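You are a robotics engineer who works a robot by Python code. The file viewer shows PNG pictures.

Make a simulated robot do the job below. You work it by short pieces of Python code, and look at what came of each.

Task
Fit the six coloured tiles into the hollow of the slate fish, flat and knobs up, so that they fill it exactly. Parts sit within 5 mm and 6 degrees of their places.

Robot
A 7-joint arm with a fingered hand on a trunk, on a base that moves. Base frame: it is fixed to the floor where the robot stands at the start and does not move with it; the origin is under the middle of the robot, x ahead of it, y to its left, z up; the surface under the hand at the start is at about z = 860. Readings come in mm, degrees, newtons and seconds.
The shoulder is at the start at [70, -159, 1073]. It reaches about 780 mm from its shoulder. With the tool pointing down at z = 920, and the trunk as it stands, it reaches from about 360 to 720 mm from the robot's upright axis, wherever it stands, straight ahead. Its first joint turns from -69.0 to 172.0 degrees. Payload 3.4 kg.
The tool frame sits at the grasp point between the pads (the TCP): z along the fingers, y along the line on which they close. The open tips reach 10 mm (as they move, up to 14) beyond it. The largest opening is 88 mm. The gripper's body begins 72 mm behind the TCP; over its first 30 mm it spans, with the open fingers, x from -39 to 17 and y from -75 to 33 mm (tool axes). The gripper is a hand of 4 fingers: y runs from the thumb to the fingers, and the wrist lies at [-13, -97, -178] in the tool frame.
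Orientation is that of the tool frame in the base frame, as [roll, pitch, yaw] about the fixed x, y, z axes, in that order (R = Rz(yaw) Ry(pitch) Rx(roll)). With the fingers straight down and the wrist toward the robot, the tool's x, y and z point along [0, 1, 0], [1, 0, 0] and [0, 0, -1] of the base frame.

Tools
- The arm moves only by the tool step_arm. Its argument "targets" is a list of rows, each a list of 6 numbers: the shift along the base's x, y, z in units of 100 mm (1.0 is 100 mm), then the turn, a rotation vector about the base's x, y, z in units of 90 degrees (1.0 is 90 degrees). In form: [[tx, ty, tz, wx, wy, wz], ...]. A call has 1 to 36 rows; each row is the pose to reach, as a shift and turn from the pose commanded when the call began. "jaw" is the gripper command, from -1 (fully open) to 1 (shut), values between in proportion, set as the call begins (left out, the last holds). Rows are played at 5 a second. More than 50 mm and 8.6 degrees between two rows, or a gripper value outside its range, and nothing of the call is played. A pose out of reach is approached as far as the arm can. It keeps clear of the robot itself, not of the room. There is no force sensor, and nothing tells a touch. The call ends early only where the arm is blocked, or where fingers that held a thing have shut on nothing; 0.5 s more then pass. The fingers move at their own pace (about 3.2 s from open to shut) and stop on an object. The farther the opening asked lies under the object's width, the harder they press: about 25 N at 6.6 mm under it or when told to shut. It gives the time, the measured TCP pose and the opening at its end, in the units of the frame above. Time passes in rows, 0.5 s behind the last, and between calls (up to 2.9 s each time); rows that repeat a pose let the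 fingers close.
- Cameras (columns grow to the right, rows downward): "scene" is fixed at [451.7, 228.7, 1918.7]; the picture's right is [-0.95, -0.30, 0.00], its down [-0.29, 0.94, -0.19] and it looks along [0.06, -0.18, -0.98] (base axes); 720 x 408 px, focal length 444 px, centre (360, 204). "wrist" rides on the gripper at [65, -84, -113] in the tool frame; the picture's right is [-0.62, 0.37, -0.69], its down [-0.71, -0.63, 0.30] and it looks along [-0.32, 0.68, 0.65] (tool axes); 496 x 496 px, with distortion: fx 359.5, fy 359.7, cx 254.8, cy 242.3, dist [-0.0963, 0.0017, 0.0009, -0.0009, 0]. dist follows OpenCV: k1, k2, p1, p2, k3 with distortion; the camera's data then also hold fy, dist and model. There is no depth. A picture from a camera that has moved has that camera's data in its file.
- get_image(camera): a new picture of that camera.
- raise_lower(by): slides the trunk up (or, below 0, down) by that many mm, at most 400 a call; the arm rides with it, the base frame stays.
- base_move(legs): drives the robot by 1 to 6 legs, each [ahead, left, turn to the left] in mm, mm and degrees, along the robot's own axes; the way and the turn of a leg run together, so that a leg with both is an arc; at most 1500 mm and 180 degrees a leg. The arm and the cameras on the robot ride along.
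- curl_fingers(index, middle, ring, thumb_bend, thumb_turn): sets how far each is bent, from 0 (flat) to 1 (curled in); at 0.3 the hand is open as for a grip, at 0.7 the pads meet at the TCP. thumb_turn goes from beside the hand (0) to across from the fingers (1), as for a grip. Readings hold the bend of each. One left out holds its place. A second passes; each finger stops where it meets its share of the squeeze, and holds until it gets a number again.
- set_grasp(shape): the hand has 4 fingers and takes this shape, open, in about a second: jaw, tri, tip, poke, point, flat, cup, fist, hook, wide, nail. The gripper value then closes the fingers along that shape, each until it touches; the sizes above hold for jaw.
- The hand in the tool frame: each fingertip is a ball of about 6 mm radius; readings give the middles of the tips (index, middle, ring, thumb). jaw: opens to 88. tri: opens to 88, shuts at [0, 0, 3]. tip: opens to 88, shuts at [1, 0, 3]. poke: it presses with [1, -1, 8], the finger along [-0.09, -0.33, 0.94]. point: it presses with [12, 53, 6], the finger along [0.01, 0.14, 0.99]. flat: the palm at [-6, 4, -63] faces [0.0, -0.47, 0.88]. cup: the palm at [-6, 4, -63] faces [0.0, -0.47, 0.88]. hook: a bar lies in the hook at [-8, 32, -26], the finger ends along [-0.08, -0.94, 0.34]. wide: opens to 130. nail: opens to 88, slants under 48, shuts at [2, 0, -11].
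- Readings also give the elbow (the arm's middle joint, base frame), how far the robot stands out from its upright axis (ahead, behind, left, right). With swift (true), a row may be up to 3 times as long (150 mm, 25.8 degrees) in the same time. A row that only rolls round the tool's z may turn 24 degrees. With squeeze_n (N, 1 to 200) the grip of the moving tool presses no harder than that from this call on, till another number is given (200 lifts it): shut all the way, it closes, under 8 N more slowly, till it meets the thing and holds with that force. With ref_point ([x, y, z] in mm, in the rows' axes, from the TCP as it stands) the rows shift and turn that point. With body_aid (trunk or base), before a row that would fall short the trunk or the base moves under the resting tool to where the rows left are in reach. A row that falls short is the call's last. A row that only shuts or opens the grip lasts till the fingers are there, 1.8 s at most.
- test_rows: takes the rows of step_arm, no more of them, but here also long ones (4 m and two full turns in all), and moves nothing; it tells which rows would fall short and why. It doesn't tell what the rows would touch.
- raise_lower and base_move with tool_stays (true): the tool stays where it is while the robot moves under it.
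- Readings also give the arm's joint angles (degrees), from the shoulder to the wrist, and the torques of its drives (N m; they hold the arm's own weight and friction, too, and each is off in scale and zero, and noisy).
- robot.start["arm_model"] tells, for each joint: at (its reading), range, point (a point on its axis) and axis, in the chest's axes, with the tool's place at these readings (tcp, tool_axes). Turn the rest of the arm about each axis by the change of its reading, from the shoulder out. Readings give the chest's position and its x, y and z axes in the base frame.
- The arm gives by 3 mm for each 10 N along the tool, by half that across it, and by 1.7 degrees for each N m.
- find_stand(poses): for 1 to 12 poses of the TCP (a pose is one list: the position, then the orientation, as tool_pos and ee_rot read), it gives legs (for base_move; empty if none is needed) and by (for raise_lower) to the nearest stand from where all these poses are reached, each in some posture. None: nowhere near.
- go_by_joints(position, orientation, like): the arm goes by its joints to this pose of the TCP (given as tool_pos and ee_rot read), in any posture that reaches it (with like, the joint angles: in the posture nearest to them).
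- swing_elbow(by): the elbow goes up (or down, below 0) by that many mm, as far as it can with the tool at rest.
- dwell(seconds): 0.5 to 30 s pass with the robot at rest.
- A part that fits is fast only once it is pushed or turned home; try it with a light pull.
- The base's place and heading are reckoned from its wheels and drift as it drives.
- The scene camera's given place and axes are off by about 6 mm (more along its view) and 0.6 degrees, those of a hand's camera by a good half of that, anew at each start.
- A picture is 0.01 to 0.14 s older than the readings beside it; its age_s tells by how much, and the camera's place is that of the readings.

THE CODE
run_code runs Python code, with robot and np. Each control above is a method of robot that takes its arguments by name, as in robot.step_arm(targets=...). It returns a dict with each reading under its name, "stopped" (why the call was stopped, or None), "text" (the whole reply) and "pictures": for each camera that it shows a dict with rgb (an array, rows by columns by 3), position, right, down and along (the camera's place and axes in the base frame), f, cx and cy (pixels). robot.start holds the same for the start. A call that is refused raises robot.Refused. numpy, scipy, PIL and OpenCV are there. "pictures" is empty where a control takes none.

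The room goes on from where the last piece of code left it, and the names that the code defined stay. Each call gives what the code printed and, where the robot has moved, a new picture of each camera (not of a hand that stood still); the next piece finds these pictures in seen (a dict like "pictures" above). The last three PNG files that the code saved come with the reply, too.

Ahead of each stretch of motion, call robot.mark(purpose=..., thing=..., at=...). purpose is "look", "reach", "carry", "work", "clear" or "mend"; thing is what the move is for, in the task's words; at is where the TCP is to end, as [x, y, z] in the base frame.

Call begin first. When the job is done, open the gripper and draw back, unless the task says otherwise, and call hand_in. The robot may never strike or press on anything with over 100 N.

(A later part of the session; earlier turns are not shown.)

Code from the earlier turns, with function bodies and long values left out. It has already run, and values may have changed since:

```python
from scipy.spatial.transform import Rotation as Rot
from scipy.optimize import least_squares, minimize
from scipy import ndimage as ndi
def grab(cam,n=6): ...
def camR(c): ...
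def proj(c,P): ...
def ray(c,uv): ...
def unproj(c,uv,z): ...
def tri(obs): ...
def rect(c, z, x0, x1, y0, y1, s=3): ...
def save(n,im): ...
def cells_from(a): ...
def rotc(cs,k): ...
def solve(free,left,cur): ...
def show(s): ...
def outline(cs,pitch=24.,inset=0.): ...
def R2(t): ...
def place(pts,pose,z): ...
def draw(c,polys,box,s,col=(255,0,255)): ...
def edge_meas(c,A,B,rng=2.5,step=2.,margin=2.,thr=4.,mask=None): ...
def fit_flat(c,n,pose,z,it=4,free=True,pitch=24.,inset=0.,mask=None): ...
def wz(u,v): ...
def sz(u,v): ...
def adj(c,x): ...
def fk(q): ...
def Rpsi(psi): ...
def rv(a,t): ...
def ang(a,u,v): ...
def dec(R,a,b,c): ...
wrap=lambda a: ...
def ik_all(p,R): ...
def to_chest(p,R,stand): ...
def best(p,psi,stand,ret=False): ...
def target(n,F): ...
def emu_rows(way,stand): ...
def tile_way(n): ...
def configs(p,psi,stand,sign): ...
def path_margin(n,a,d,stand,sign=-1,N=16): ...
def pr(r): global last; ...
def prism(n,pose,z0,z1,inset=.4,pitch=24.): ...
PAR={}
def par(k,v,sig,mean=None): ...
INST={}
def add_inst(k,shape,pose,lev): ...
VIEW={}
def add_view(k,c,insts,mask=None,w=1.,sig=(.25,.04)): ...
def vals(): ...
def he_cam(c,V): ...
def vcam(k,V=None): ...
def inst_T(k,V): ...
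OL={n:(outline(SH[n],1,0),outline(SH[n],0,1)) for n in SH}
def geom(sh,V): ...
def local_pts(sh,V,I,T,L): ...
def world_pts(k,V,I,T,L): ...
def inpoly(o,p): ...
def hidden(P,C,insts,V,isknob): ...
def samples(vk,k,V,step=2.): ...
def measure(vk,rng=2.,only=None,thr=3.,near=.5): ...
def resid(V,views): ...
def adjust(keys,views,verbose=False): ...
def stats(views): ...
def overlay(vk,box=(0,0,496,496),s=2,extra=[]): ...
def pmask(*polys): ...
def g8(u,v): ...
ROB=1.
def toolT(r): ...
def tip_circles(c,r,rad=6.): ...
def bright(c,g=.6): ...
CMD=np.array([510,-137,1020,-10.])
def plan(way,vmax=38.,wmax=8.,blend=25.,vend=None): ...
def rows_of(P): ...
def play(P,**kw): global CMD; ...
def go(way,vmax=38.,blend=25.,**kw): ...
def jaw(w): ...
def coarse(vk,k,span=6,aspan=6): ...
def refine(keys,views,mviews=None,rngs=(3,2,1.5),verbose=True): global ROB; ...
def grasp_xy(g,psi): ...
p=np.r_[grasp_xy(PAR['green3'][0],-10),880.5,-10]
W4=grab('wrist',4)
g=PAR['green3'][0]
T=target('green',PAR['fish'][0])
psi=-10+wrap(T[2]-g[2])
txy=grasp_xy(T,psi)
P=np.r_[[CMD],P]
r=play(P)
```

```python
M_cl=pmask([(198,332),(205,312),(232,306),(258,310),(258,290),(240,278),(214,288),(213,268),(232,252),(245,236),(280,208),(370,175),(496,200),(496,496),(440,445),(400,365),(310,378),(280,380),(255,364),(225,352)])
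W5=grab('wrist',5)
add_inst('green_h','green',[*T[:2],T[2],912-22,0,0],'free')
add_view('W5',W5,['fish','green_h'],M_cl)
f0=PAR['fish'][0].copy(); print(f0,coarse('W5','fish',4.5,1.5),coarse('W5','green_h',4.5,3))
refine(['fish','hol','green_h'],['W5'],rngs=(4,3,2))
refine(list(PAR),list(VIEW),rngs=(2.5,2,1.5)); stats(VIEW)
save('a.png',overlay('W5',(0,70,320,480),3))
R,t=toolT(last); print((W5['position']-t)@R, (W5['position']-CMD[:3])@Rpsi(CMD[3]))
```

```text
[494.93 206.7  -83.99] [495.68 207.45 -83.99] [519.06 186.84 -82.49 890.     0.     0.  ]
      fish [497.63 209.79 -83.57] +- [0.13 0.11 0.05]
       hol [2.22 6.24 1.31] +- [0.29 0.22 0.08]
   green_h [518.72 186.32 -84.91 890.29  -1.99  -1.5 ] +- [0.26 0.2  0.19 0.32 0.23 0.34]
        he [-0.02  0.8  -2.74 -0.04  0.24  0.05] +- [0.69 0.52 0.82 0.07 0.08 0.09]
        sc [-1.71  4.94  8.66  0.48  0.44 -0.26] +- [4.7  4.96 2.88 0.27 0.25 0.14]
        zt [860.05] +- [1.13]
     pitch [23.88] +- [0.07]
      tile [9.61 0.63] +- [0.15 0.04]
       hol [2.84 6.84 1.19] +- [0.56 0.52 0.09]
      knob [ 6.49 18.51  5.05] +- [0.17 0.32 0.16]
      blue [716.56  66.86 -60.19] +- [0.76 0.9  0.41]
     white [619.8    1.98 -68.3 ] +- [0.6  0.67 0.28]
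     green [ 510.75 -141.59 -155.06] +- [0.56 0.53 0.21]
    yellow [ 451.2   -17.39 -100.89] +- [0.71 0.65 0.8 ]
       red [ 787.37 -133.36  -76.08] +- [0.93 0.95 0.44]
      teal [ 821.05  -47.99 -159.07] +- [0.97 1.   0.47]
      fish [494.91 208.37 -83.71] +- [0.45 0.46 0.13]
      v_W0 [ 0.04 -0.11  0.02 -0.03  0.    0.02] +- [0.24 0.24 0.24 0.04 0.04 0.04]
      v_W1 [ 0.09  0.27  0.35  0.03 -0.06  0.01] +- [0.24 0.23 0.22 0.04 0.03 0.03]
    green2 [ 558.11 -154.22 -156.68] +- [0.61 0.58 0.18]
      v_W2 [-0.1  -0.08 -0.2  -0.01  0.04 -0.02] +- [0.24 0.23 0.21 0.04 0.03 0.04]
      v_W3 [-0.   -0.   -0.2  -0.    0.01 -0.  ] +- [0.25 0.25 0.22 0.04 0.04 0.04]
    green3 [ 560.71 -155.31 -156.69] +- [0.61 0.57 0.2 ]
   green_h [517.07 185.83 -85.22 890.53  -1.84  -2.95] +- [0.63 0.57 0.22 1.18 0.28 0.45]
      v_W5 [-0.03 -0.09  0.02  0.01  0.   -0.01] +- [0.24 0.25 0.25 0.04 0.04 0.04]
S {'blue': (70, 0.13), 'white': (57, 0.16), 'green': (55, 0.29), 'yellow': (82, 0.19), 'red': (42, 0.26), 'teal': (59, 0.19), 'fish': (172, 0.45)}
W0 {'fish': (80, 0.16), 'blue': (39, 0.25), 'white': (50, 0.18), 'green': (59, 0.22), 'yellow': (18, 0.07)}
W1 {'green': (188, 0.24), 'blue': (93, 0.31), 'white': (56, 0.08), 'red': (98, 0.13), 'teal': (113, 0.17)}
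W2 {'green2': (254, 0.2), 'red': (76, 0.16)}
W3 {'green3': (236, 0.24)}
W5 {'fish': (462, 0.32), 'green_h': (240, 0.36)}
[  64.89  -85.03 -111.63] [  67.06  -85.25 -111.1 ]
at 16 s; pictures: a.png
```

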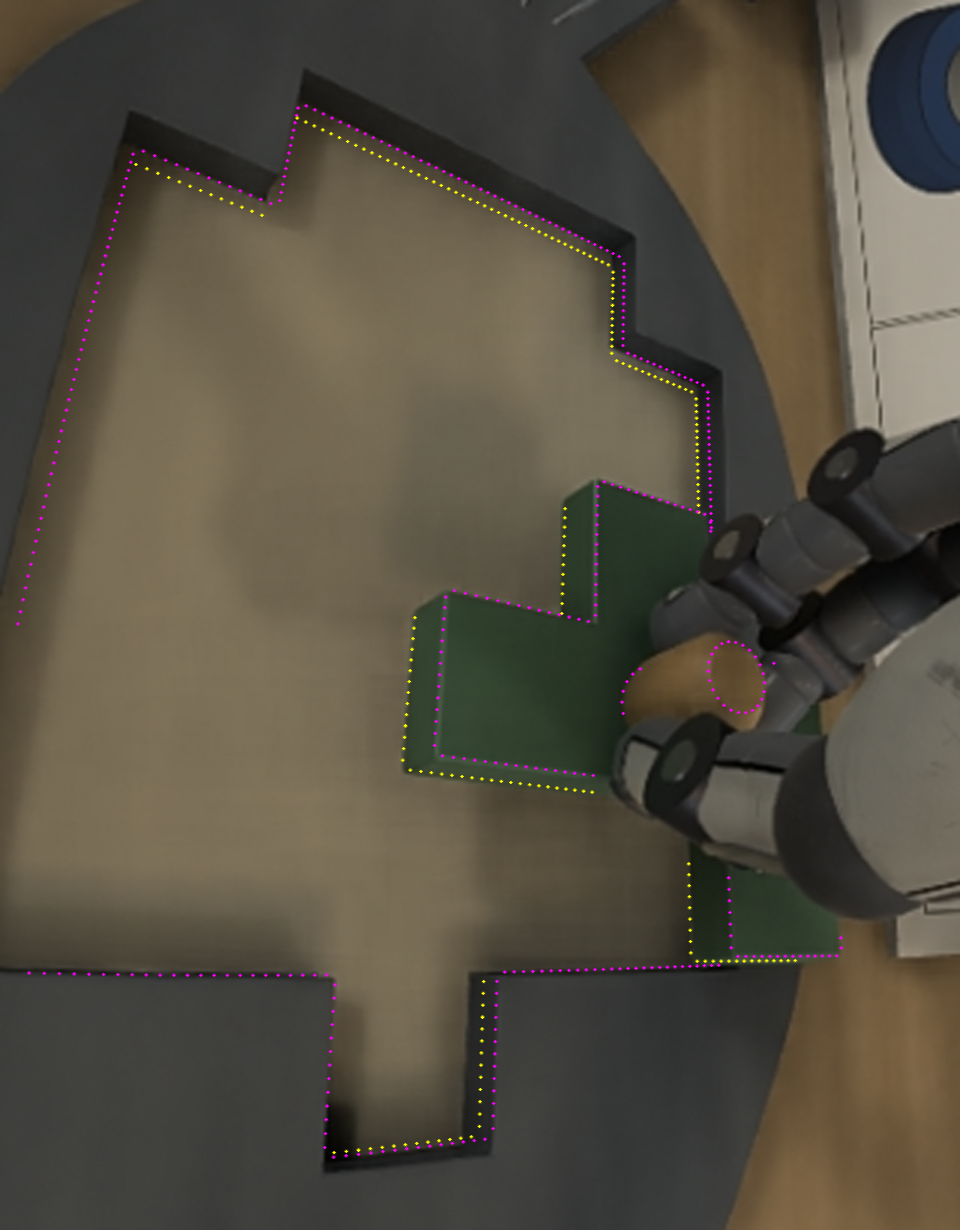

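```python
def z3(u,v): return np.array([(u+.5)/3-.5,(v+.5)/3-.5+70])
print(OL['fish'][0])
cor=[((-2.5,-2.5),1,z3(128,110)),((-3.5,-1.5),1,z3(305,68)),((-3.5,1.5),1,z3(636,238)),((-2.5,2.5),1,z3(722,371)),((-3.5,-1.5),0,z3(299,101)),((-3.5,1.5),0,z3(612,262)),((-2.5,2.5),0,z3(697,393)),((2.5,-.5),1,z3(334,975)),((3.5,-.5),1,z3(324,1172)),((3.5,.5),1,z3(490,1154)),((3.5,.5),0,z3(463,1140))]
PAR['he'][0]=np.array([.79,.79,.13,-.11,.23,-.03]); PAR['zt'][0][:]=858.43; PAR['pitch'][0][:]=24; PAR['v_W5'][0][:]=0
c=vcam('W5')
def f(x): return np.concatenate([proj(c,place(np.array([a])*24.,x[:3],x[3+l]))[0]-u for a,l,u in cor])
r=least_squares(f,[495,207,-84,862,870]); print(r.x,r.fun)
PAR['fish'][0]=r.x[:3].copy(); PAR['hol'][0]=np.array([r.x[3]-858.43,r.x[4]-858.43,.3])
PAR['green_h'][0]=np.array([518.72,186.32,-84.91,890.29,-1.99,-1.5])
refine(['fish','hol','green_h','v_W5'],['W5'],rngs=(3,2)); stats(['W5'])
save('a.png',overlay('W5',(0,70,320,480),3)); save('b.png',draw(bright(W5,.6),[],(125,220,295,400),7))
```

```text
[[-3.5 -1.5]
 [-2.5 -1.5]
 [-2.5 -2.5]
 [ 2.5 -2.5]
 [ 2.5 -0.5]
 [ 3.5 -0.5]
 [ 3.5  0.5]
 [ 2.5  0.5]
 [ 2.5  2.5]
 [-2.5  2.5]
 [-2.5  1.5]
 [-3.5  1.5]]
[493.38 208.   -84.35 866.76 874.99] [ 2.26  0.78  1.21  1.06 -0.09  0.13 -0.07  0.89 -3.2  -1.02  0.1  -1.88 -0.03 -1.57  1.39 -0.13 -0.08 -0.4  -0.53 -0.59 -1.29  2.17]
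      fish [493.18 208.12 -84.12] +- [0.29 0.28 0.05]
       hol [ 8.02 16.36  0.43] +- [0.33 0.31 0.06]
   green_h [519.71 187.1  -85.24 888.6   -2.09  -2.56] +- [0.43 0.37 0.19 0.48 0.25 0.4 ]
      v_W5 [ 0.    0.   -0.09 -0.02  0.02 -0.  ] +- [0.25 0.25 0.25 0.04 0.04 0.04]
W5 {'fish': (556, 0.18), 'green_h': (242, 0.41)}
at 16 s; pictures: a.png, b.png
```

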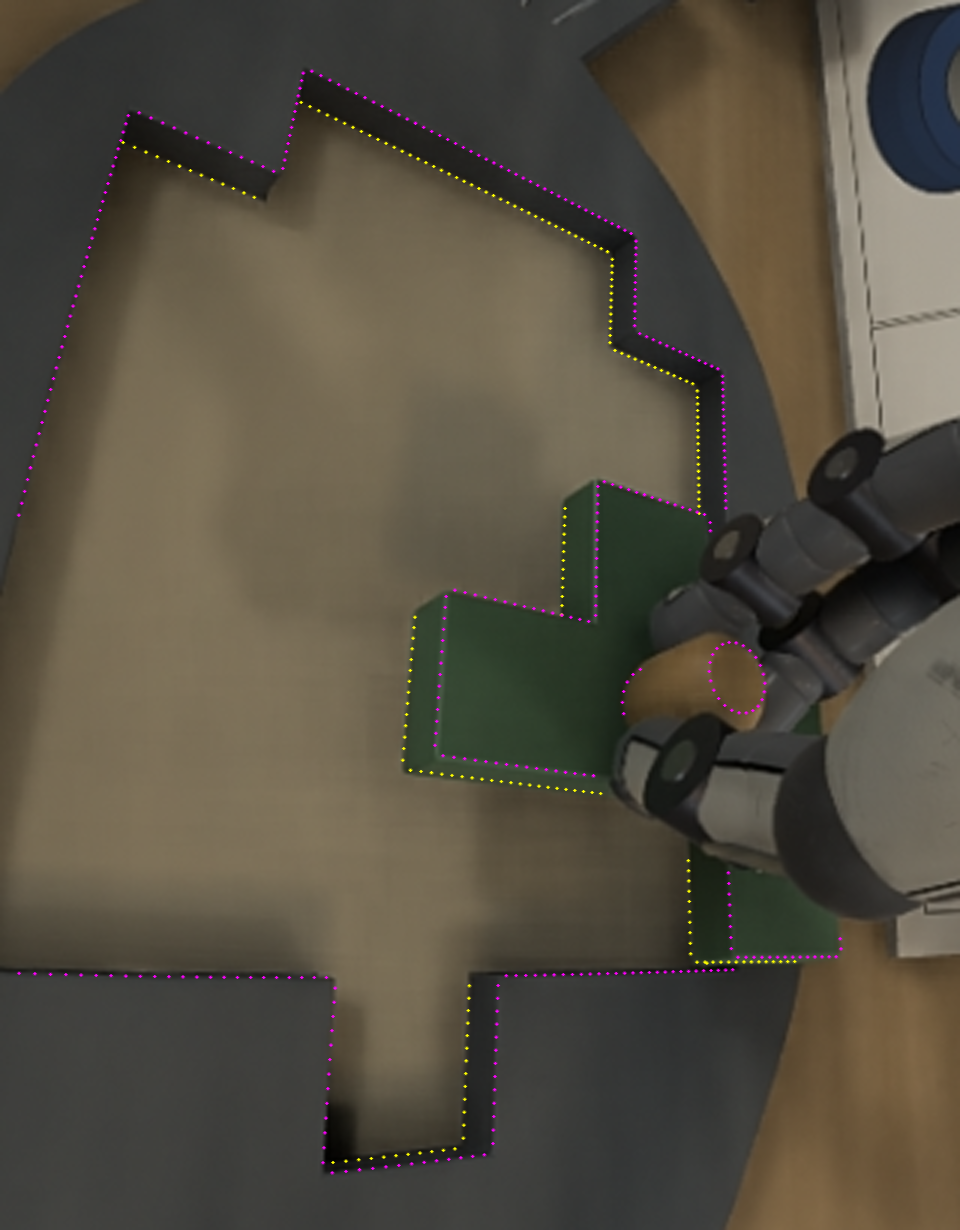

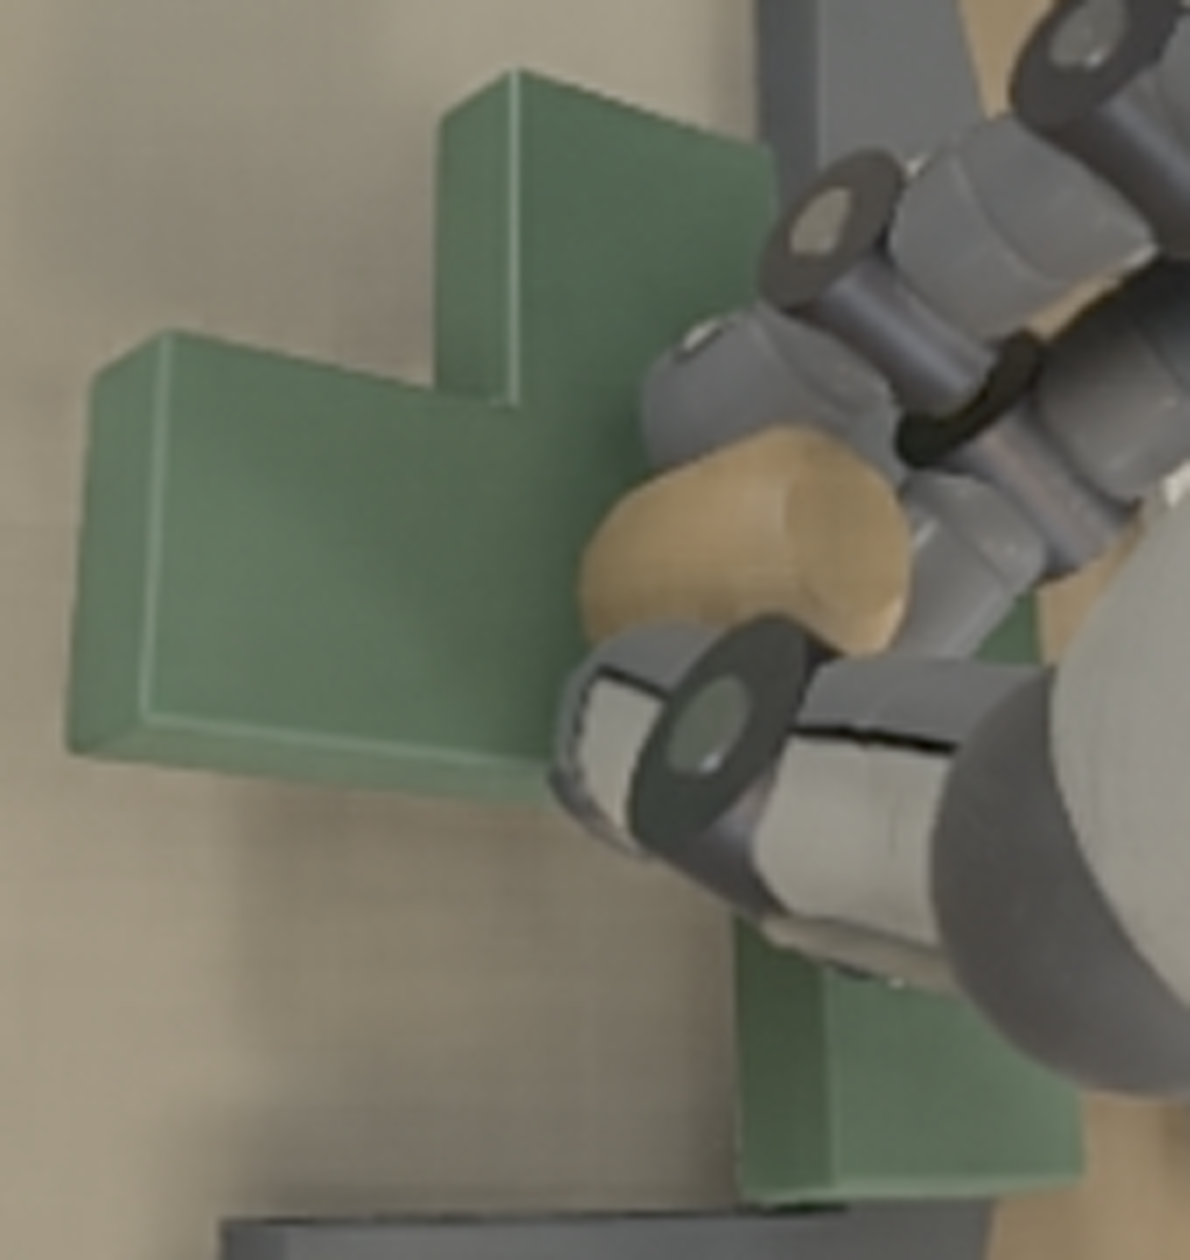

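```python
par('bev',[.6,.3],[.15,.3])
def local_pts(sh,V,I,T,L):
    o,z0,z1=geom(sh,V); J=(I+1)%len(o); xy=o[I]*(1-T[:,None])+o[J]*T[:,None]
    z=np.where((L==0)|(L==4)|(L==5),z0,z1).astype(float)
    if (L>=4).any():
        d=o[J]-o[I]; d/=np.linalg.norm(d,axis=1,keepdims=True); nin=np.c_[-d[:,1],d[:,0]]; ct,cb=V['bev']
        xy=xy+nin*((L==4)*cb+(L==7)*ct)[:,None]; z=z+(L==5)*cb-(L==6)*ct
    k=(L==2)|(L==3)
    if k.any():
        rr=np.where(L[k]==2,V['knob'][0],V['knob'][2]); xy[k]=np.c_[rr*np.cos(T[k]),rr*np.sin(T[k])]; z[L==3]=z1+V['knob'][1]
    return np.c_[xy,z]
measure0=measure
def measure(vk,rng=2.,**kw):
    measure0(vk,rng,**kw); V=vals(); c=vcam(vk,V); v=VIEW[vk]
    for k in list(v['M']):
        if k not in v['insts']: v['M'].pop(k); continue
        I,T,L,U,N,wt=v['M'][k]; sh=INST[k][0]
        if sh=='fish' or len(I)==0: continue
        o,z0,z1=geom(sh,V); R,t=inst_T(k,V); d=o[(I+1)%len(o)]-o[I]; d/=np.linalg.norm(d,axis=1,keepdims=True); nout=np.c_[d[:,1],-d[:,0]]
        w=(c['position']-t)@R-local_pts(sh,V,I,T,L); a=(w[:,:2]*nout).sum(1)/w[:,2]
        L2=L.copy()
        L2[L==0]=np.where(a>1,4,5)[L==0]
        e6=np.abs(((proj(c,world_pts(k,V,I,T,np.full_like(L,6)))-U)*N).sum(1)); e7=np.abs(((proj(c,world_pts(k,V,I,T,np.full_like(L,7)))-U)*N).sum(1))
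        L2[L==1]=np.where(a<0,np.where(a<-1,7,6),np.where(e6<e7,6,7))[L==1]
        wt=wt*np.where((L==1)&(a>0),.5,1)*np.where((L==0)&(INST[k][1]=='free'),1/.6,1)
        v['M'][k]=[I,T,L2,U,N,wt]
PAR['hol'][1]=np.array([8,16,.5]); PAR['tile'][0]=np.array([10,.45]); PAR['tile'][1]=np.array([10,.5]); VIEW['S']['w']=.3
refine(list(PAR),list(VIEW),rngs=(2.5,2,2,2)); stats(VIEW)
save('a.png',overlay('W5',(125,220,295,400),7))
```

```text
he [ 0.74  1.14 -0.63 -0.1   0.11 -0.02] +- [0.69 0.51 0.79 0.07 0.07 0.09]
        sc [-2.65  3.26  7.1   0.48  0.44 -0.06] +- [5.04 5.15 3.99 0.28 0.27 0.2 ]
        zt [858.96] +- [1.13]
     pitch [23.98] +- [0.05]
      tile [9.39 0.42] +- [0.3  0.06]
       hol [ 7.96 16.29  0.39] +- [0.6  0.58 0.06]
      knob [ 6.33 18.24  4.96] +- [0.18 0.23 0.12]
      blue [716.63  66.12 -60.44] +- [0.78 0.81 0.43]
     white [619.97   0.74 -68.28] +- [0.62 0.62 0.28]
     green [ 511.03 -142.55 -154.67] +- [0.57 0.55 0.24]
    yellow [ 451.24  -18.4  -100.45] +- [0.87 0.72 1.05]
       red [ 787.11 -134.1   -76.12] +- [0.97 0.93 0.54]
      teal [ 820.85  -48.53 -157.78] +- [1.01 0.98 0.79]
      fish [492.45 207.35 -84.07] +- [0.46 0.44 0.12]
      v_W0 [ 0.02 -0.14  0.03 -0.03 -0.   -0.01] +- [0.24 0.24 0.24 0.04 0.04 0.04]
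      v_W1 [ 0.04  0.21  0.28  0.03 -0.05  0.02] +- [0.24 0.23 0.22 0.04 0.03 0.04]
    green2 [ 559.04 -155.38 -156.57] +- [0.62 0.59 0.22]
      v_W2 [-0.09 -0.06 -0.14 -0.    0.04 -0.01] +- [0.24 0.24 0.22 0.04 0.03 0.04]
      v_W3 [-0.   -0.   -0.15  0.01  0.01 -0.  ] +- [0.25 0.25 0.23 0.04 0.04 0.04]
    green3 [ 561.64 -156.66 -156.59] +- [0.67 0.61 0.29]
   green_h [518.3  185.96 -84.39 889.99  -2.26  -1.39] +- [0.56 0.54 0.2  1.14 0.24 0.34]
      v_W5 [ 0.03 -0.02 -0.03 -0.    0.    0.  ] +- [0.24 0.25 0.24 0.04 0.04 0.04]
       bev [0.42 0.29] +- [0.07 0.28]
        he [ 0.72  1.05 -0.57 -0.1   0.11 -0.05] +- [0.69 0.5  0.79 0.07 0.07 0.08]
        sc [-2.6   3.3   6.92  0.46  0.44 -0.03] +- [5.04 5.15 4.03 0.28 0.27 0.2 ]
        zt [858.83] +- [1.12]
     pitch [23.95] +- [0.05]
      tile [9.49 0.44] +- [0.3  0.05]
       hol [ 8.25 16.57  0.4 ] +- [0.57 0.56 0.06]
      knob [ 6.42 18.16  4.97] +- [0.16 0.23 0.12]
      blue [716.69  66.07 -60.4 ] +- [0.77 0.81 0.42]
     white [620.09   0.74 -68.22] +- [0.6  0.62 0.25]
     green [ 511.32 -142.95 -154.96] +- [0.56 0.53 0.24]
    yellow [ 451.43  -18.66 -100.49] +- [0.87 0.71 1.05]
       red [ 787.27 -134.1   -76.13] +- [0.95 0.92 0.53]
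      teal [ 820.89  -48.73 -158.31] +- [0.99 0.98 0.77]
      fish [492.37 207.34 -84.05] +- [0.45 0.44 0.12]
      v_W0 [ 0.03 -0.14  0.01 -0.03  0.   -0.01] +- [0.24 0.24 0.24 0.03 0.04 0.04]
      v_W1 [ 0.03  0.22  0.34  0.03 -0.05  0.02] +- [0.24 0.23 0.22 0.04 0.03 0.04]
    green2 [ 559.24 -155.42 -156.58] +- [0.6  0.58 0.22]
      v_W2 [-0.08 -0.07 -0.15 -0.    0.03 -0.01] +- [0.24 0.24 0.22 0.04 0.03 0.04]
      v_W3 [-0.   -0.   -0.19  0.01  0.01 -0.  ] +- [0.25 0.25 0.22 0.04 0.04 0.04]
    green3 [ 561.81 -156.68 -156.56] +- [0.62 0.57 0.26]
   green_h [518.2  186.01 -84.38 890.11  -2.29  -1.46] +- [0.55 0.53 0.2  1.14 0.23 0.34]
      v_W5 [ 0.02 -0.02 -0.01 -0.    0.    0.  ] +- [0.24 0.25 0.24 0.04 0.04 0.04]
       bev [0.47 0.26] +- [0.07 0.28]
        he [ 0.76  1.11 -0.54 -0.09  0.1  -0.04] +- [0.69 0.5  0.79 0.07 0.07 0.08]
        sc [-2.68  3.3   7.12  0.47  0.43 -0.03] +- [5.04 5.15 4.01 0.28 0.27 0.2 ]
        zt [858.65] +- [1.12]
     pitch [23.96] +- [0.05]
      tile [9.58 0.48] +- [0.3  0.05]
       hol [ 8.39 16.71  0.4 ] +- [0.57 0.56 0.06]
      knob [ 6.46 18.13  4.96] +- [0.15 0.23 0.12]
      blue [716.88  66.08 -60.4 ] +- [0.76 0.81 0.42]
     white [620.23   0.71 -68.24] +- [0.6  0.62 0.27]
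     green [ 511.39 -142.99 -155.04] +- [0.56 0.53 0.24]
    yellow [ 451.49  -18.69 -100.48] +- [0.87 0.71 1.05]
       red [ 787.48 -134.16  -76.06] +- [0.94 0.92 0.53]
      teal [ 821.15  -48.76 -158.42] +- [0.99 0.97 0.74]
      fish [492.42 207.35 -84.06] +- [0.45 0.44 0.12]
      v_W0 [ 0.03 -0.14  0.02 -0.03  0.   -0.01] +- [0.24 0.24 0.24 0.03 0.04 0.04]
      v_W1 [ 0.03  0.21  0.32  0.03 -0.05  0.01] +- [0.24 0.23 0.22 0.04 0.03 0.04]
    green2 [ 559.34 -155.44 -156.6 ] +- [0.6  0.58 0.22]
      v_W2 [-0.08 -0.06 -0.16 -0.    0.03 -0.01] +- [0.24 0.24 0.22 0.04 0.03 0.04]
      v_W3 [-0.    0.   -0.16  0.01  0.01 -0.  ] +- [0.25 0.25 0.22 0.04 0.04 0.04]
    green3 [ 561.96 -156.77 -156.53] +- [0.62 0.56 0.25]
   green_h [518.2  185.96 -84.38 890.08  -2.27  -1.43] +- [0.55 0.54 0.2  1.14 0.23 0.34]
      v_W5 [ 0.02 -0.02 -0.02 -0.    0.    0.  ] +- [0.24 0.25 0.24 0.04 0.04 0.04]
       bev [0.48 0.26] +- [0.07 0.28]
S {'blue': (70, 0.1), 'white': (59, 0.21), 'green': (58, 0.22), 'yellow': (83, 0.16), 'red': (46, 0.16), 'teal': (59, 0.22), 'fish': (172, 0.32)}
W0 {'fish': (175, 0.06), 'blue': (39, 0.23), 'white': (51, 0.13), 'green': (63, 0.17), 'yellow': (19, 0.04)}
W1 {'green': (190, 0.31), 'blue': (95, 0.06), 'white': (56, 0.07), 'red': (100, 0.15), 'teal': (111, 0.17)}
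W2 {'green2': (254, 0.16), 'red': (80, 0.11)}
W3 {'green3': (241, 0.24)}
W5 {'fish': (553, 0.16), 'green_h': (242, 0.12)}
at 16 s; pictures: a.png
```

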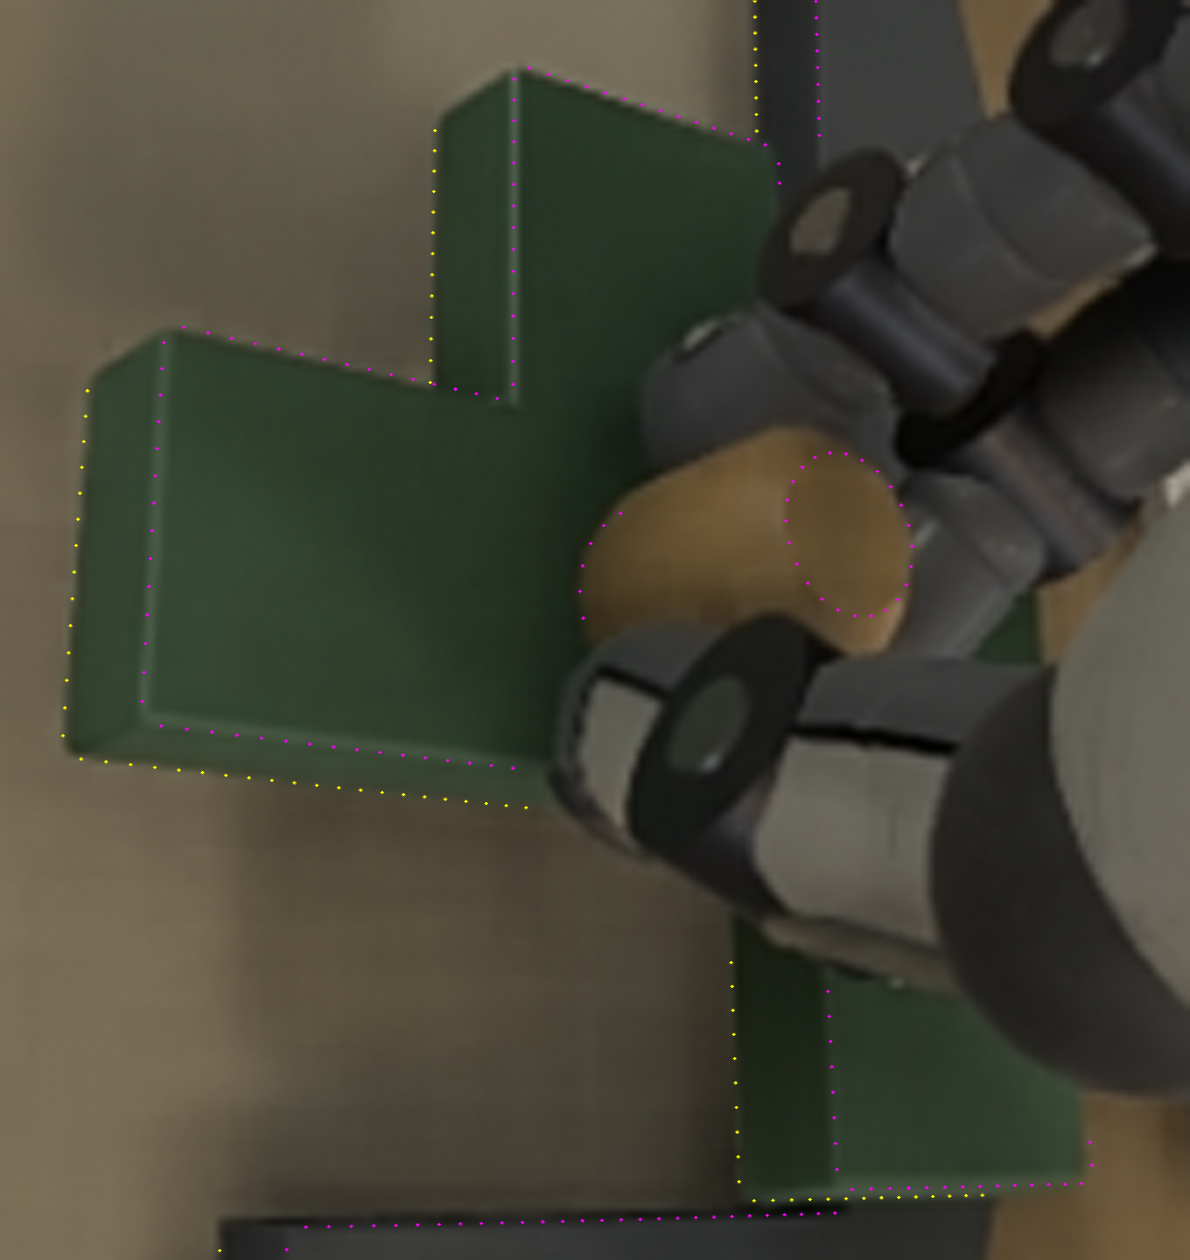

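```python
def refine(keys,views,mviews=None,rngs=(3,2,2),verbose=True):
    global ROB
    for i,rng in enumerate(rngs):
        ROB=3. if rng>2.2 else 1.
        for vk in (mviews or views): measure(vk,rng)
        adjust(keys,views,verbose and i==len(rngs)-1)
CMD=np.r_[CMD[:4],0,0]
def Rof(p): return Rot.from_rotvec(np.radians([p[4],p[5],0])).as_matrix()@Rpsi(p[3])
def pose6(t,R,psi0):
    r=least_squares(lambda x:Rot.from_matrix(Rof(np.r_[0,0,0,x])@R.T).as_rotvec(),[psi0,0,0]); return np.r_[t,r.x]
def plan(way,vmax=38.,wmax=8.,blend=25.):
    W=np.array([CMD]+[np.r_[w,np.zeros(6-len(w))] for w in way]); sc=np.array([1,1,1]+[vmax/wmax]*3)
    seg=np.linalg.norm(np.diff(W*sc,axis=0),axis=1); s=np.r_[0,np.cumsum(seg)]
    n=max(40,int(s[-1]*2)); u=np.linspace(0,s[-1],n); P=np.stack([np.interp(u,s,W[:,j]) for j in range(6)],1)
    if len(W)>2 and blend>0:
        sg=blend/2/(u[1]-u[0]); k=min(n-2,int(4*sg)+1)
        E=np.r_[2*P[0]-P[k:0:-1],P,2*P[-1]-P[-2:-k-2:-1]]; P=ndi.gaussian_filter1d(E,sg,axis=0,mode='nearest')[k:k+n]; P[0]=W[0]; P[-1]=W[-1]
    d=np.diff(P,axis=0); cost=np.r_[0,np.cumsum(np.maximum(np.linalg.norm(d[:,:3],axis=1)/vmax,np.linalg.norm(d[:,3:],axis=1)/wmax))]
    N=2
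    while True:
        i=np.arange(N); v=np.minimum(1,np.minimum((i+.7)/3,(N-i-.5)/3.5))
        if v.sum()>=cost[-1]: break
        N+=1
    c=np.cumsum(v)/v.sum()*cost[-1]
    return np.stack([np.interp(c,cost,P[:,j]) for j in range(6)],1)
def rows_of(P):
    out=[]; R0=Rof(CMD)
    for p in P:
        p=np.r_[p,np.zeros(6-len(p))]; w=Rot.from_matrix(Rof(p)@R0.T).as_rotvec(); dz=np.radians(p[3]-CMD[3])
        if abs(w[2]-dz)>2: a=np.linalg.norm(w); w=w*(a-2*np.pi)/a
        out.append([float(v) for v in (*((p[:3]-CMD[:3])/100),*(w/(np.pi/2)))])
    return out
def goal_for(k,T,z):
    R,t=inst_T(k,vals()); Rg=np.eye(3); Rg[:2,:2]=R2(T[2]); D=Rg@R.T
    return pose6(np.array([T[0],T[1],z])+D@(CMD[:3]-t),D@Rof(CMD),CMD[3]+wrap(T[2]-PAR[k][0][2]))
def zfloor(): return PAR['zt'][0][0]+PAR['hol'][0][0]
def zrim(): return PAR['zt'][0][0]+PAR['hol'][0][1]
def carry_over(k,vk0,vk1):
    V=vals(); R,t=inst_T(k,V); c0,c1=vcam(vk0),vcam(vk1); D=camR(c1).T@camR(c0); R=D@R; t=c1['position']+D@(t-c0['position'])
    a=np.degrees(np.arctan2(R[1,0],R[0,0])); return [t[0],t[1],a,t[2],-np.degrees(R[1,2]),np.degrees(R[0,2])]
FK='fish'
def err(k):
    F=PAR[FK][0]; T=target(INST[k][0],F); p=PAR[k][0]
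    print(k,'err in fish axes',R2(F[2]).T@(p[:2]-T[:2]),'ang',round(wrap(p[2]-T[2]),2),*(('z over floor',round(p[3]-zfloor(),2),'tilt',p[4:]) if len(p)>3 else ()))
def look_held(vk,k,vk0,k0,others=[],mask=None,occ=[]):
    W=grab('wrist',5); add_view(vk,W,[FK,k]+others,M_cl if mask is None else mask); VIEW[vk]['occ']=occ
    add_inst(k,INST[k0][0],carry_over(k0,vk0,vk),'free'); print('pred',PAR[k][0])
    refine([k,'v_'+vk],[vk]); stats([vk]); err(k)
    print('in tool',(inst_T(k,vals())[1]-vcam(vk)['position'])@Rof(CMD)+[65,-85,-111.7])
err('green_h')
T=target('green',PAR['fish'][0]); G=goal_for('green_h',T,zrim()+2.5); print(G)
r=go([G],vmax=12)
look_held('W6','green_h2','W5','green_h')
save('a.png',overlay('W6',(0,70,320,480),3))
```

```text
green_h err in fish axes [-0.06 -0.57] ang -0.32 z over floor 23.05 tilt [-2.27 -1.43]
[521.95 184.19 899.65  62.99   2.27   1.45]
stopped None | t 17.4 pos [520.4, 183.4, 899.3] rot [178.7, -2.5, 153.0] w 5.7
  q [103.6, 6.3, 71.3, 75.4, -71.1, -39.0, 2.1] elbow [346.9, -162.5, 1132.2] chest [2.1, -1.1, 1074.6] base [0.9, 3.0, -0.2]
  tips [[8.2, 9.3, 3.6], [-8.2, 6.6, 3.5], [-20.5, -2.6, -55.3], [0.2, -11.2, 2.4]] bend [0.65, 0.7, 1.0, 0.65, 1.0] tq [11.96, 1.61, 5.73, -1.48, 0.04, 0.59, 0.11]
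  CMD [521.95 184.19 899.65  62.99   2.27   1.45] rows 4
pred [519.44 185.63 -83.95 878.7   -0.32   0.18]
  green_h2 [521.43 187.61 -82.69 873.94  -2.13  -2.84] +- [0.33 0.28 0.25 0.51 0.42 0.48]
      v_W6 [-0.59 -0.58 -0.46 -0.03  0.03 -0.04] +- [0.1  0.09 0.1  0.03 0.03 0.02]
W6 {'fish': (573, 0.2), 'green_h2': (194, 0.23)}
green_h2 err in fish axes [-1.36  2.81] ang 1.37 z over floor 6.9 tilt [-2.13 -2.84]
in tool [ 0.68  3.27 26.73]
at 17 s; pictures: scene, wrist, a.png
```

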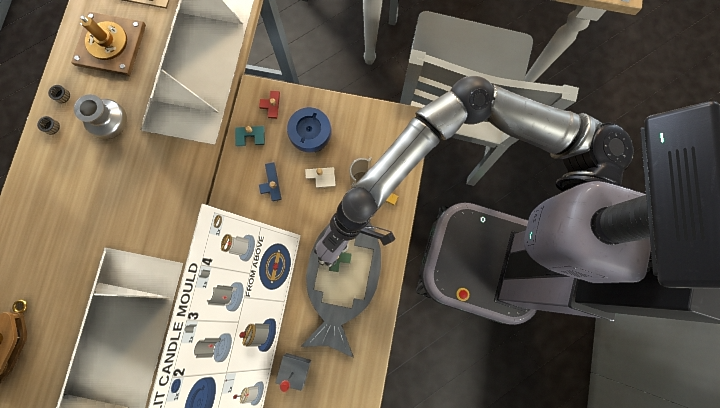

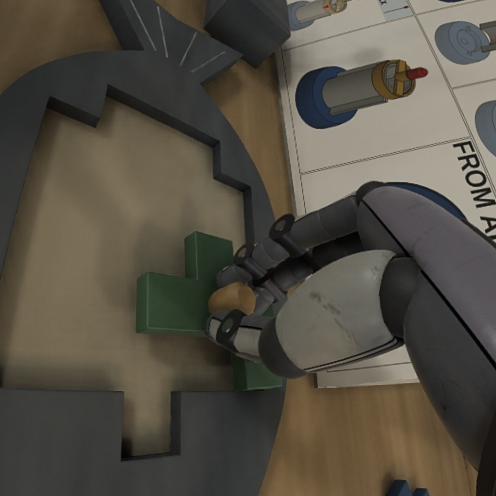

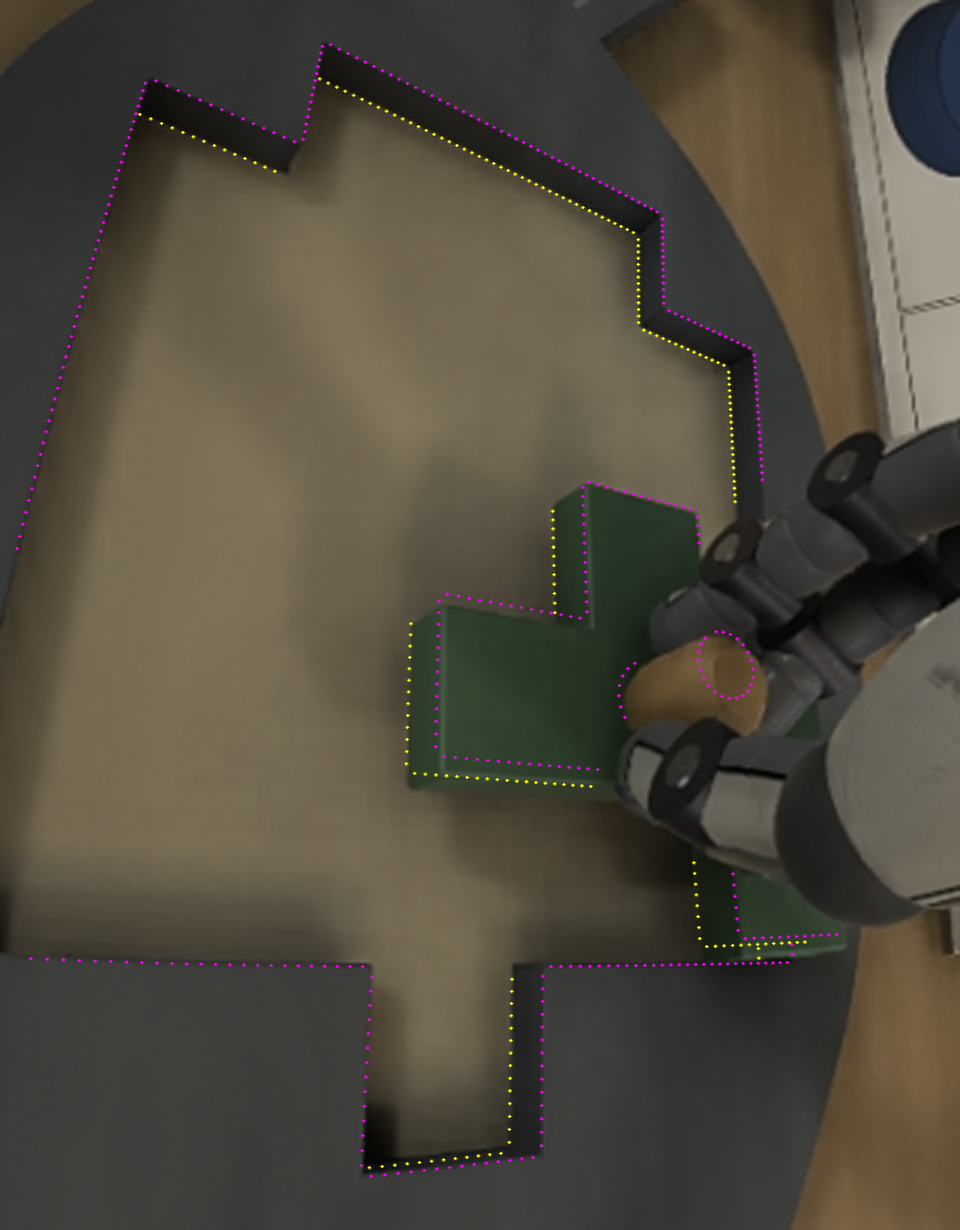

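```python
def score(vk,k):
    V=vals(); c=vcam(vk,V); I,T,L,U,N,wt=VIEW[vk]['M'][k]; e=((proj(c,world_pts(k,V,I,T,L))-U)*N).sum(1)
    return float((np.exp(-e*e/(2*.35**2))).sum())
def multi(vk,k,das=(-3,-1.5,0,1.5,3),dxy=((0,0),(1,0),(-1,0),(0,1),(0,-1))):
    global ROB
    p0=PAR[k][0].copy(); res=[]
    for da in das:
        for dx,dy in dxy:
            p=p0.copy(); p[:3]+=[dx,dy,da]; PAR[k][0]=p
            for rng in (3,2,2):
                ROB=3. if rng>2.2 else 1.; measure(vk,rng,only=[k]); M=VIEW[vk]['M']; VIEW[vk]['M']={k:M[k]}; adjust([k],[vk])
            res.append((score(vk,k),PAR[k][0].copy()))
    res.sort(key=lambda r:-r[0]); PAR[k][0]=res[0][1]; print('scores',[round(r[0]) for r in res])
for k in PAR:
    if k.startswith('v_'): PAR[k][2][:]=[.6]*3+[.1]*3
def add_view(k,c,insts,mask=None,w=1.,sig=(.6,.1)):
    VIEW[k]=dict(c=c,insts=list(insts),mask=mask,w=w,M={})
    if 'dist' in c: par('v_'+k,np.zeros(6),[sig[0]]*3+[sig[1]]*3)
def fit_held(vk,k,vk0,k0):
    add_inst(k,INST[k0][0],carry_over(k0,vk0,vk),'free'); PAR[k][2][3]=1.
    ins=VIEW[vk]['insts']; occ=VIEW[vk].get('occ',[]); VIEW[vk]['insts']=[i for i in ins if i!=k]; VIEW[vk]['occ']=occ+[k]
    refine(['v_'+vk],[vk],rngs=(4,3,2),verbose=False); VIEW[vk]['insts']=ins; VIEW[vk]['occ']=occ
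    add_inst(k,INST[k0][0],carry_over(k0,vk0,vk),'free'); PAR[k][2][3]=1.; print('pred',PAR[k][0])
    multi(vk,k); refine([k,'v_'+vk],[vk],rngs=(2,2)); stats([vk]); err(k)
    print('in tool',(inst_T(k,vals())[1]-vcam(vk)['position'])@Rof(CMD)+[65,-85,-111.7])
def look_held(vk,k,vk0,k0,others=[],mask=None,occ=[]):
    W=grab('wrist',5); add_view(vk,W,[FK,k]+others,M_cl if mask is None else mask); VIEW[vk]['occ']=occ; fit_held(vk,k,vk0,k0)
import time; t0=time.time()
fit_held('W6','green_h2','W5','green_h'); print(time.time()-t0)
look_held('W6b','green_h3','W6','green_h2')
save('a.png',overlay('W6b',(100,210,320,480),4))
```

```text
pred [518.6  184.8  -84.04 878.44  -0.42   0.13]
scores [203, 202, 198, 197, 195, 194, 194, 194, 191, 190, 177, 168, 133, 132, 131, 130, 130, 121, 120, 119, 119, 117, 115, 114, 96]
  green_h2 [518.69 184.22 -81.4  878.43  -1.23   0.63] +- [0.16 0.11 0.13 0.23 0.2  0.28]
      v_W6 [-1.05 -0.44 -0.22 -0.11 -0.05 -0.1 ] +- [0.17 0.16 0.16 0.06 0.06 0.04]
W6 {'green_h2': (255, 0.15), 'fish': (565, 0.21)}
green_h2 err in fish axes [ 1.72 -0.27] ang 2.66 z over floor 11.39 tilt [-1.23  0.63]
in tool [ 1.27 -0.81 22.4 ]
3.2224154472351074
pred [518.7  184.2  -81.39 878.42  -1.23   0.64]
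scores [204, 204, 204, 204, 203, 203, 203, 203, 203, 202, 200, 198, 197, 195, 194, 193, 192, 192, 192, 192, 192, 192, 191, 124, 122]
  green_h3 [518.67 184.2  -81.4  878.45  -1.24   0.66] +- [0.17 0.13 0.14 0.25 0.2  0.28]
     v_W6b [-1.05 -0.44 -0.22 -0.11 -0.05 -0.1 ] +- [0.17 0.16 0.16 0.06 0.06 0.04]
W6b {'green_h3': (249, 0.15), 'fish': (563, 0.21)}
green_h3 err in fish axes [ 1.74 -0.29] ang 2.66 z over floor 11.41 tilt [-1.24  0.66]
in tool [ 1.29 -0.83 22.38]
at 17 s; pictures: a.png
```

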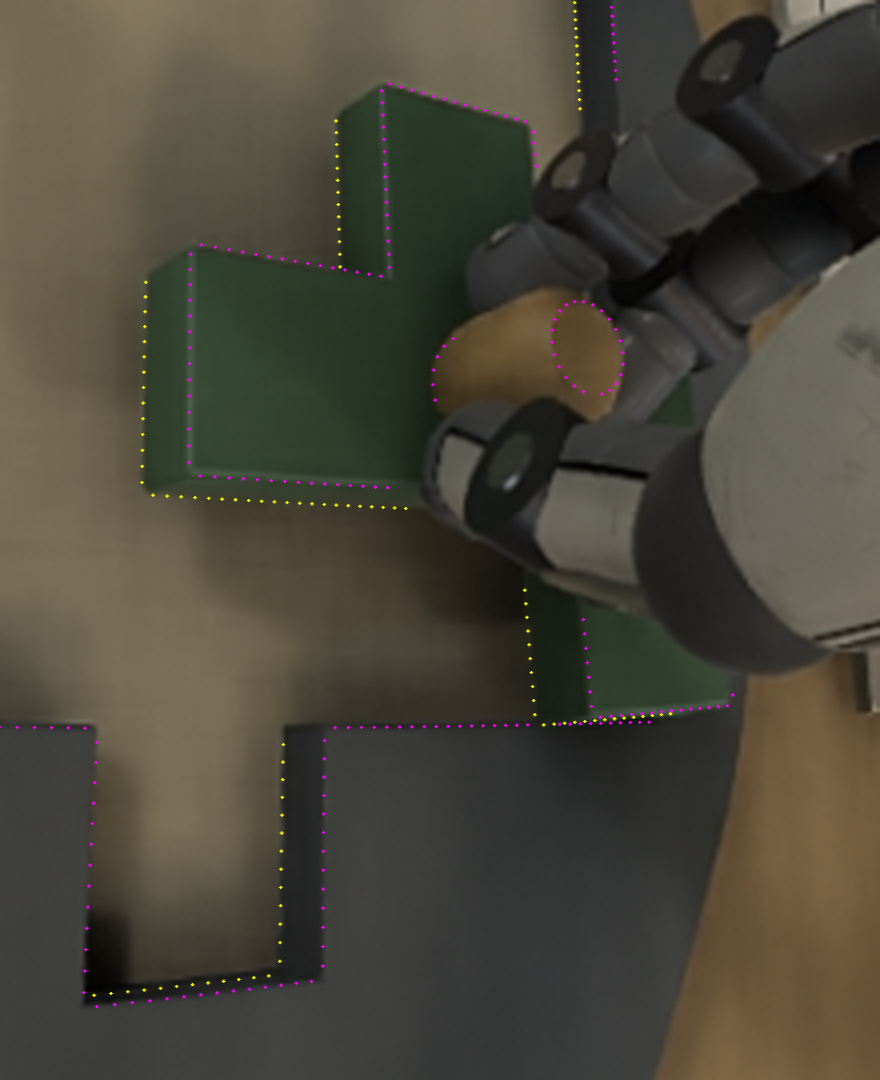

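```python
G=goal_for('green_h3',T,zrim()+1.8); print(G)
r=go([G],vmax=12)
look_held('W7','green_h4','W6b','green_h3')
save('a.png',overlay('W7',(100,210,320,480),4))
```

```text
[521.78 185.35 898.4   60.36   3.54   0.63]
stopped None | t 18.4 pos [521.2, 185.0, 898.4] rot [177.3, -2.6, 150.3] w 6.0
  q [104.9, 6.6, 69.2, 77.4, -73.4, -35.6, 7.7] elbow [341.7, -167.2, 1135.9] chest [2.1, -1.1, 1074.6] base [0.9, 3.0, -0.2]
  tips [[8.2, 9.3, 3.6], [-8.2, 6.6, 3.5], [-20.5, -2.6, -55.3], [0.2, -11.2, 2.4]] bend [0.65, 0.7, 1.0, 0.65, 1.0] tq [12.72, 1.17, 4.97, -1.6, -0.17, 0.62, 0.18]
  CMD [521.78 185.35 898.4   60.36   3.54   0.63] rows 3
pred [520.02 185.59 -83.99 878.     0.24   0.08]
scores [206, 206, 206, 205, 203, 203, 203, 198, 198, 197, 197, 197, 197, 197, 196, 196, 196, 196, 195, 195, 195, 195, 185, 120, 120]
  green_h4 [519.94 185.49 -84.04 878.09   0.13   0.14] +- [0.17 0.12 0.13 0.23 0.2  0.28]
      v_W7 [ 0.61 -1.27  0.04  0.03  0.   -0.07] +- [0.15 0.14 0.14 0.05 0.05 0.03]
W7 {'green_h4': (250, 0.15), 'fish': (595, 0.15)}
green_h4 err in fish axes [0.59 1.11] ang 0.02 z over floor 11.05 tilt [0.13 0.14]
in tool [ 1.8  -0.49 22.31]
at 18 s; pictures: scene, wrist, a.png
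```

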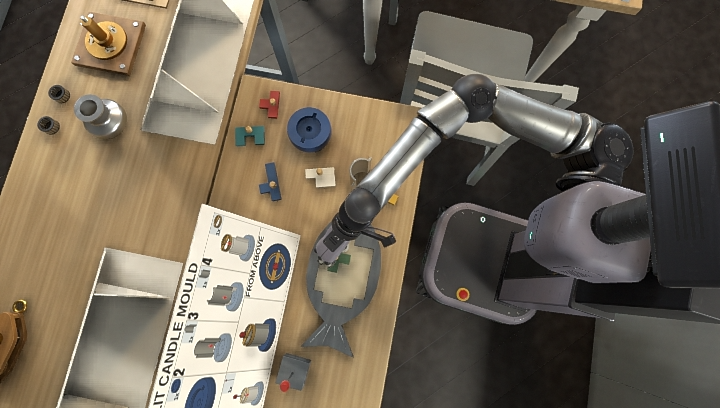

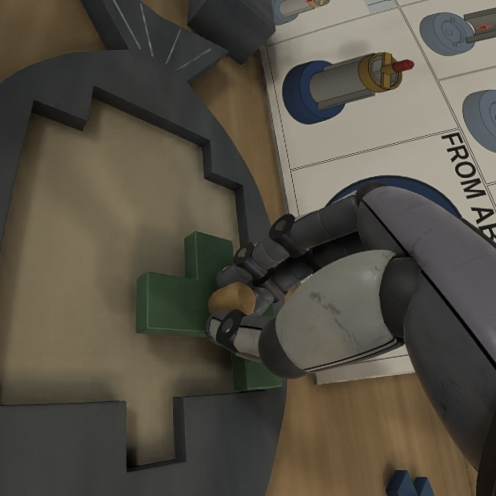

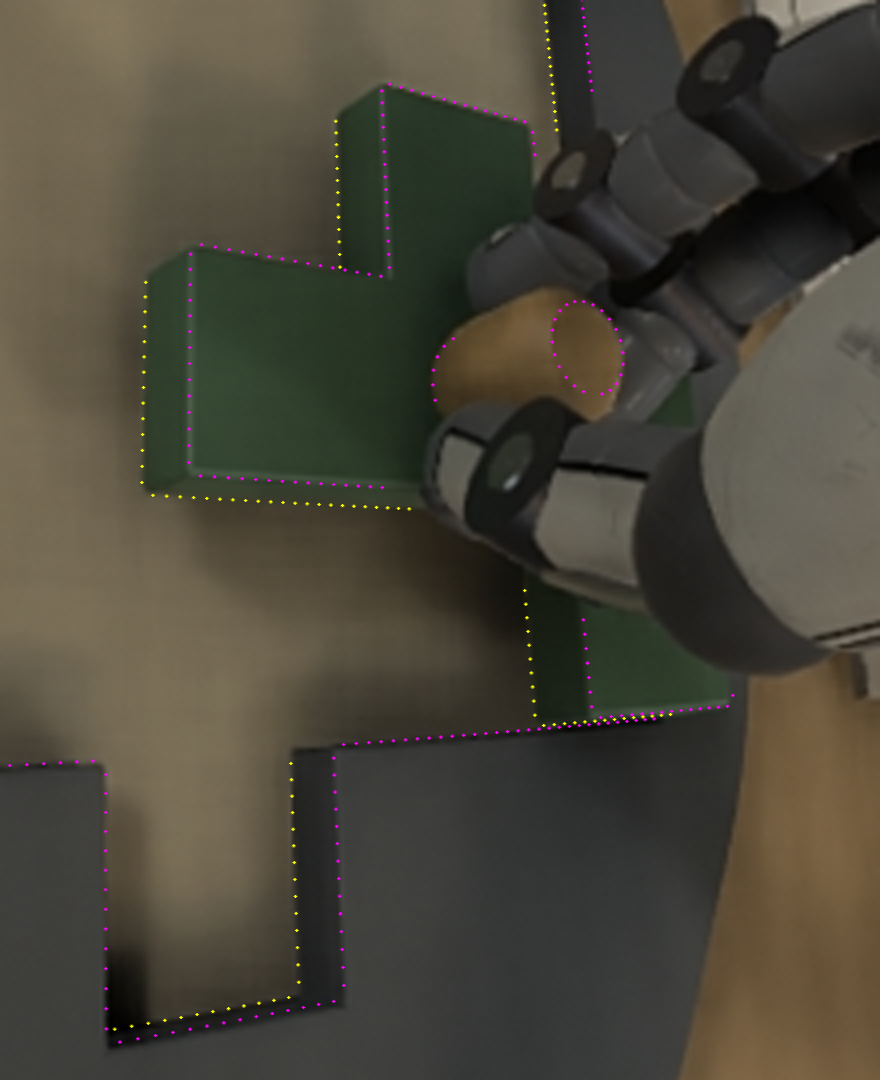

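```python
look_held('W7b','green_h5','W7','green_h4')
F=PAR['fish'][0]; Tb=T.copy(); Tb[:2]+=R2(F[2])@[-.2,-.2]
G1=goal_for('green_h5',Tb,zrim()+1.2); G2=goal_for('green_h5',Tb,zfloor()+.8)
P=np.array([G1+(G2-G1)*t for t in (0,.15,.45,.8,1)])
r=play(P)
look_held('W8','green_h6','W7b','green_h5')
save('a.png',overlay('W8',(100,210,320,490),4))
```

```text
pred [519.97 185.53 -84.02 878.05   0.15   0.14]
scores [205, 205, 204, 204, 204, 203, 201, 198, 198, 198, 198, 198, 197, 197, 197, 197, 197, 197, 197, 197, 197, 197, 192, 119, 119]
  green_h5 [519.94 185.49 -84.03 878.1    0.13   0.14] +- [0.18 0.12 0.14 0.24 0.2  0.28]
     v_W7b [ 0.61 -1.27  0.04  0.03  0.   -0.07] +- [0.15 0.14 0.14 0.05 0.05 0.03]
W7b {'green_h5': (248, 0.15), 'fish': (596, 0.16)}
green_h5 err in fish axes [0.59 1.1 ] ang 0.03 z over floor 11.06 tilt [0.13 0.14]
in tool [ 1.8  -0.49 22.31]
stopped None | t 19.7 pos [519.5, 187.0, 891.2] rot [177.3, -2.6, 150.3] w 6.0
  q [104.5, 6.3, 68.1, 77.9, -74.1, -34.2, 8.6] elbow [346.3, -160.2, 1134.3] chest [2.0, -1.2, 1074.7] base [0.9, 3.0, -0.2]
  tips [[8.4, 8.8, 4.0], [-8.2, 6.6, 3.5], [-20.5, -2.6, -55.3], [0.2, -11.2, 2.4]] bend [0.66, 0.7, 1.0, 0.65, 1.0] tq [11.46, 0.59, 4.54, -1.61, -0.14, 0.5, 0.18]
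  CMD [520.36 186.05 888.14  60.34   3.4    0.48] rows 5
pred [517.88 186.69 -84.01 868.35   0.16   0.01]
scores [201, 201, 199, 198, 198, 198, 198, 197, 195, 157, 133, 131, 131, 130, 130, 130, 130, 130, 130, 128, 111, 95, 91, 89, 76]
  green_h6 [517.4  186.24 -81.21 868.72   0.4    0.17] +- [0.16 0.11 0.14 0.22 0.2  0.27]
      v_W8 [ 0.81 -0.61 -0.43 -0.09 -0.09 -0.06] +- [0.13 0.14 0.12 0.05 0.05 0.03]
W8 {'green_h6': (263, 0.14), 'fish': (644, 0.2)}
green_h6 err in fish axes [-0.41 -1.34] ang 2.84 z over floor 1.68 tilt [0.4  0.17]
in tool [ 2.17 -0.84 21.83]
at 20 s; pictures: scene, wrist, a.png
```

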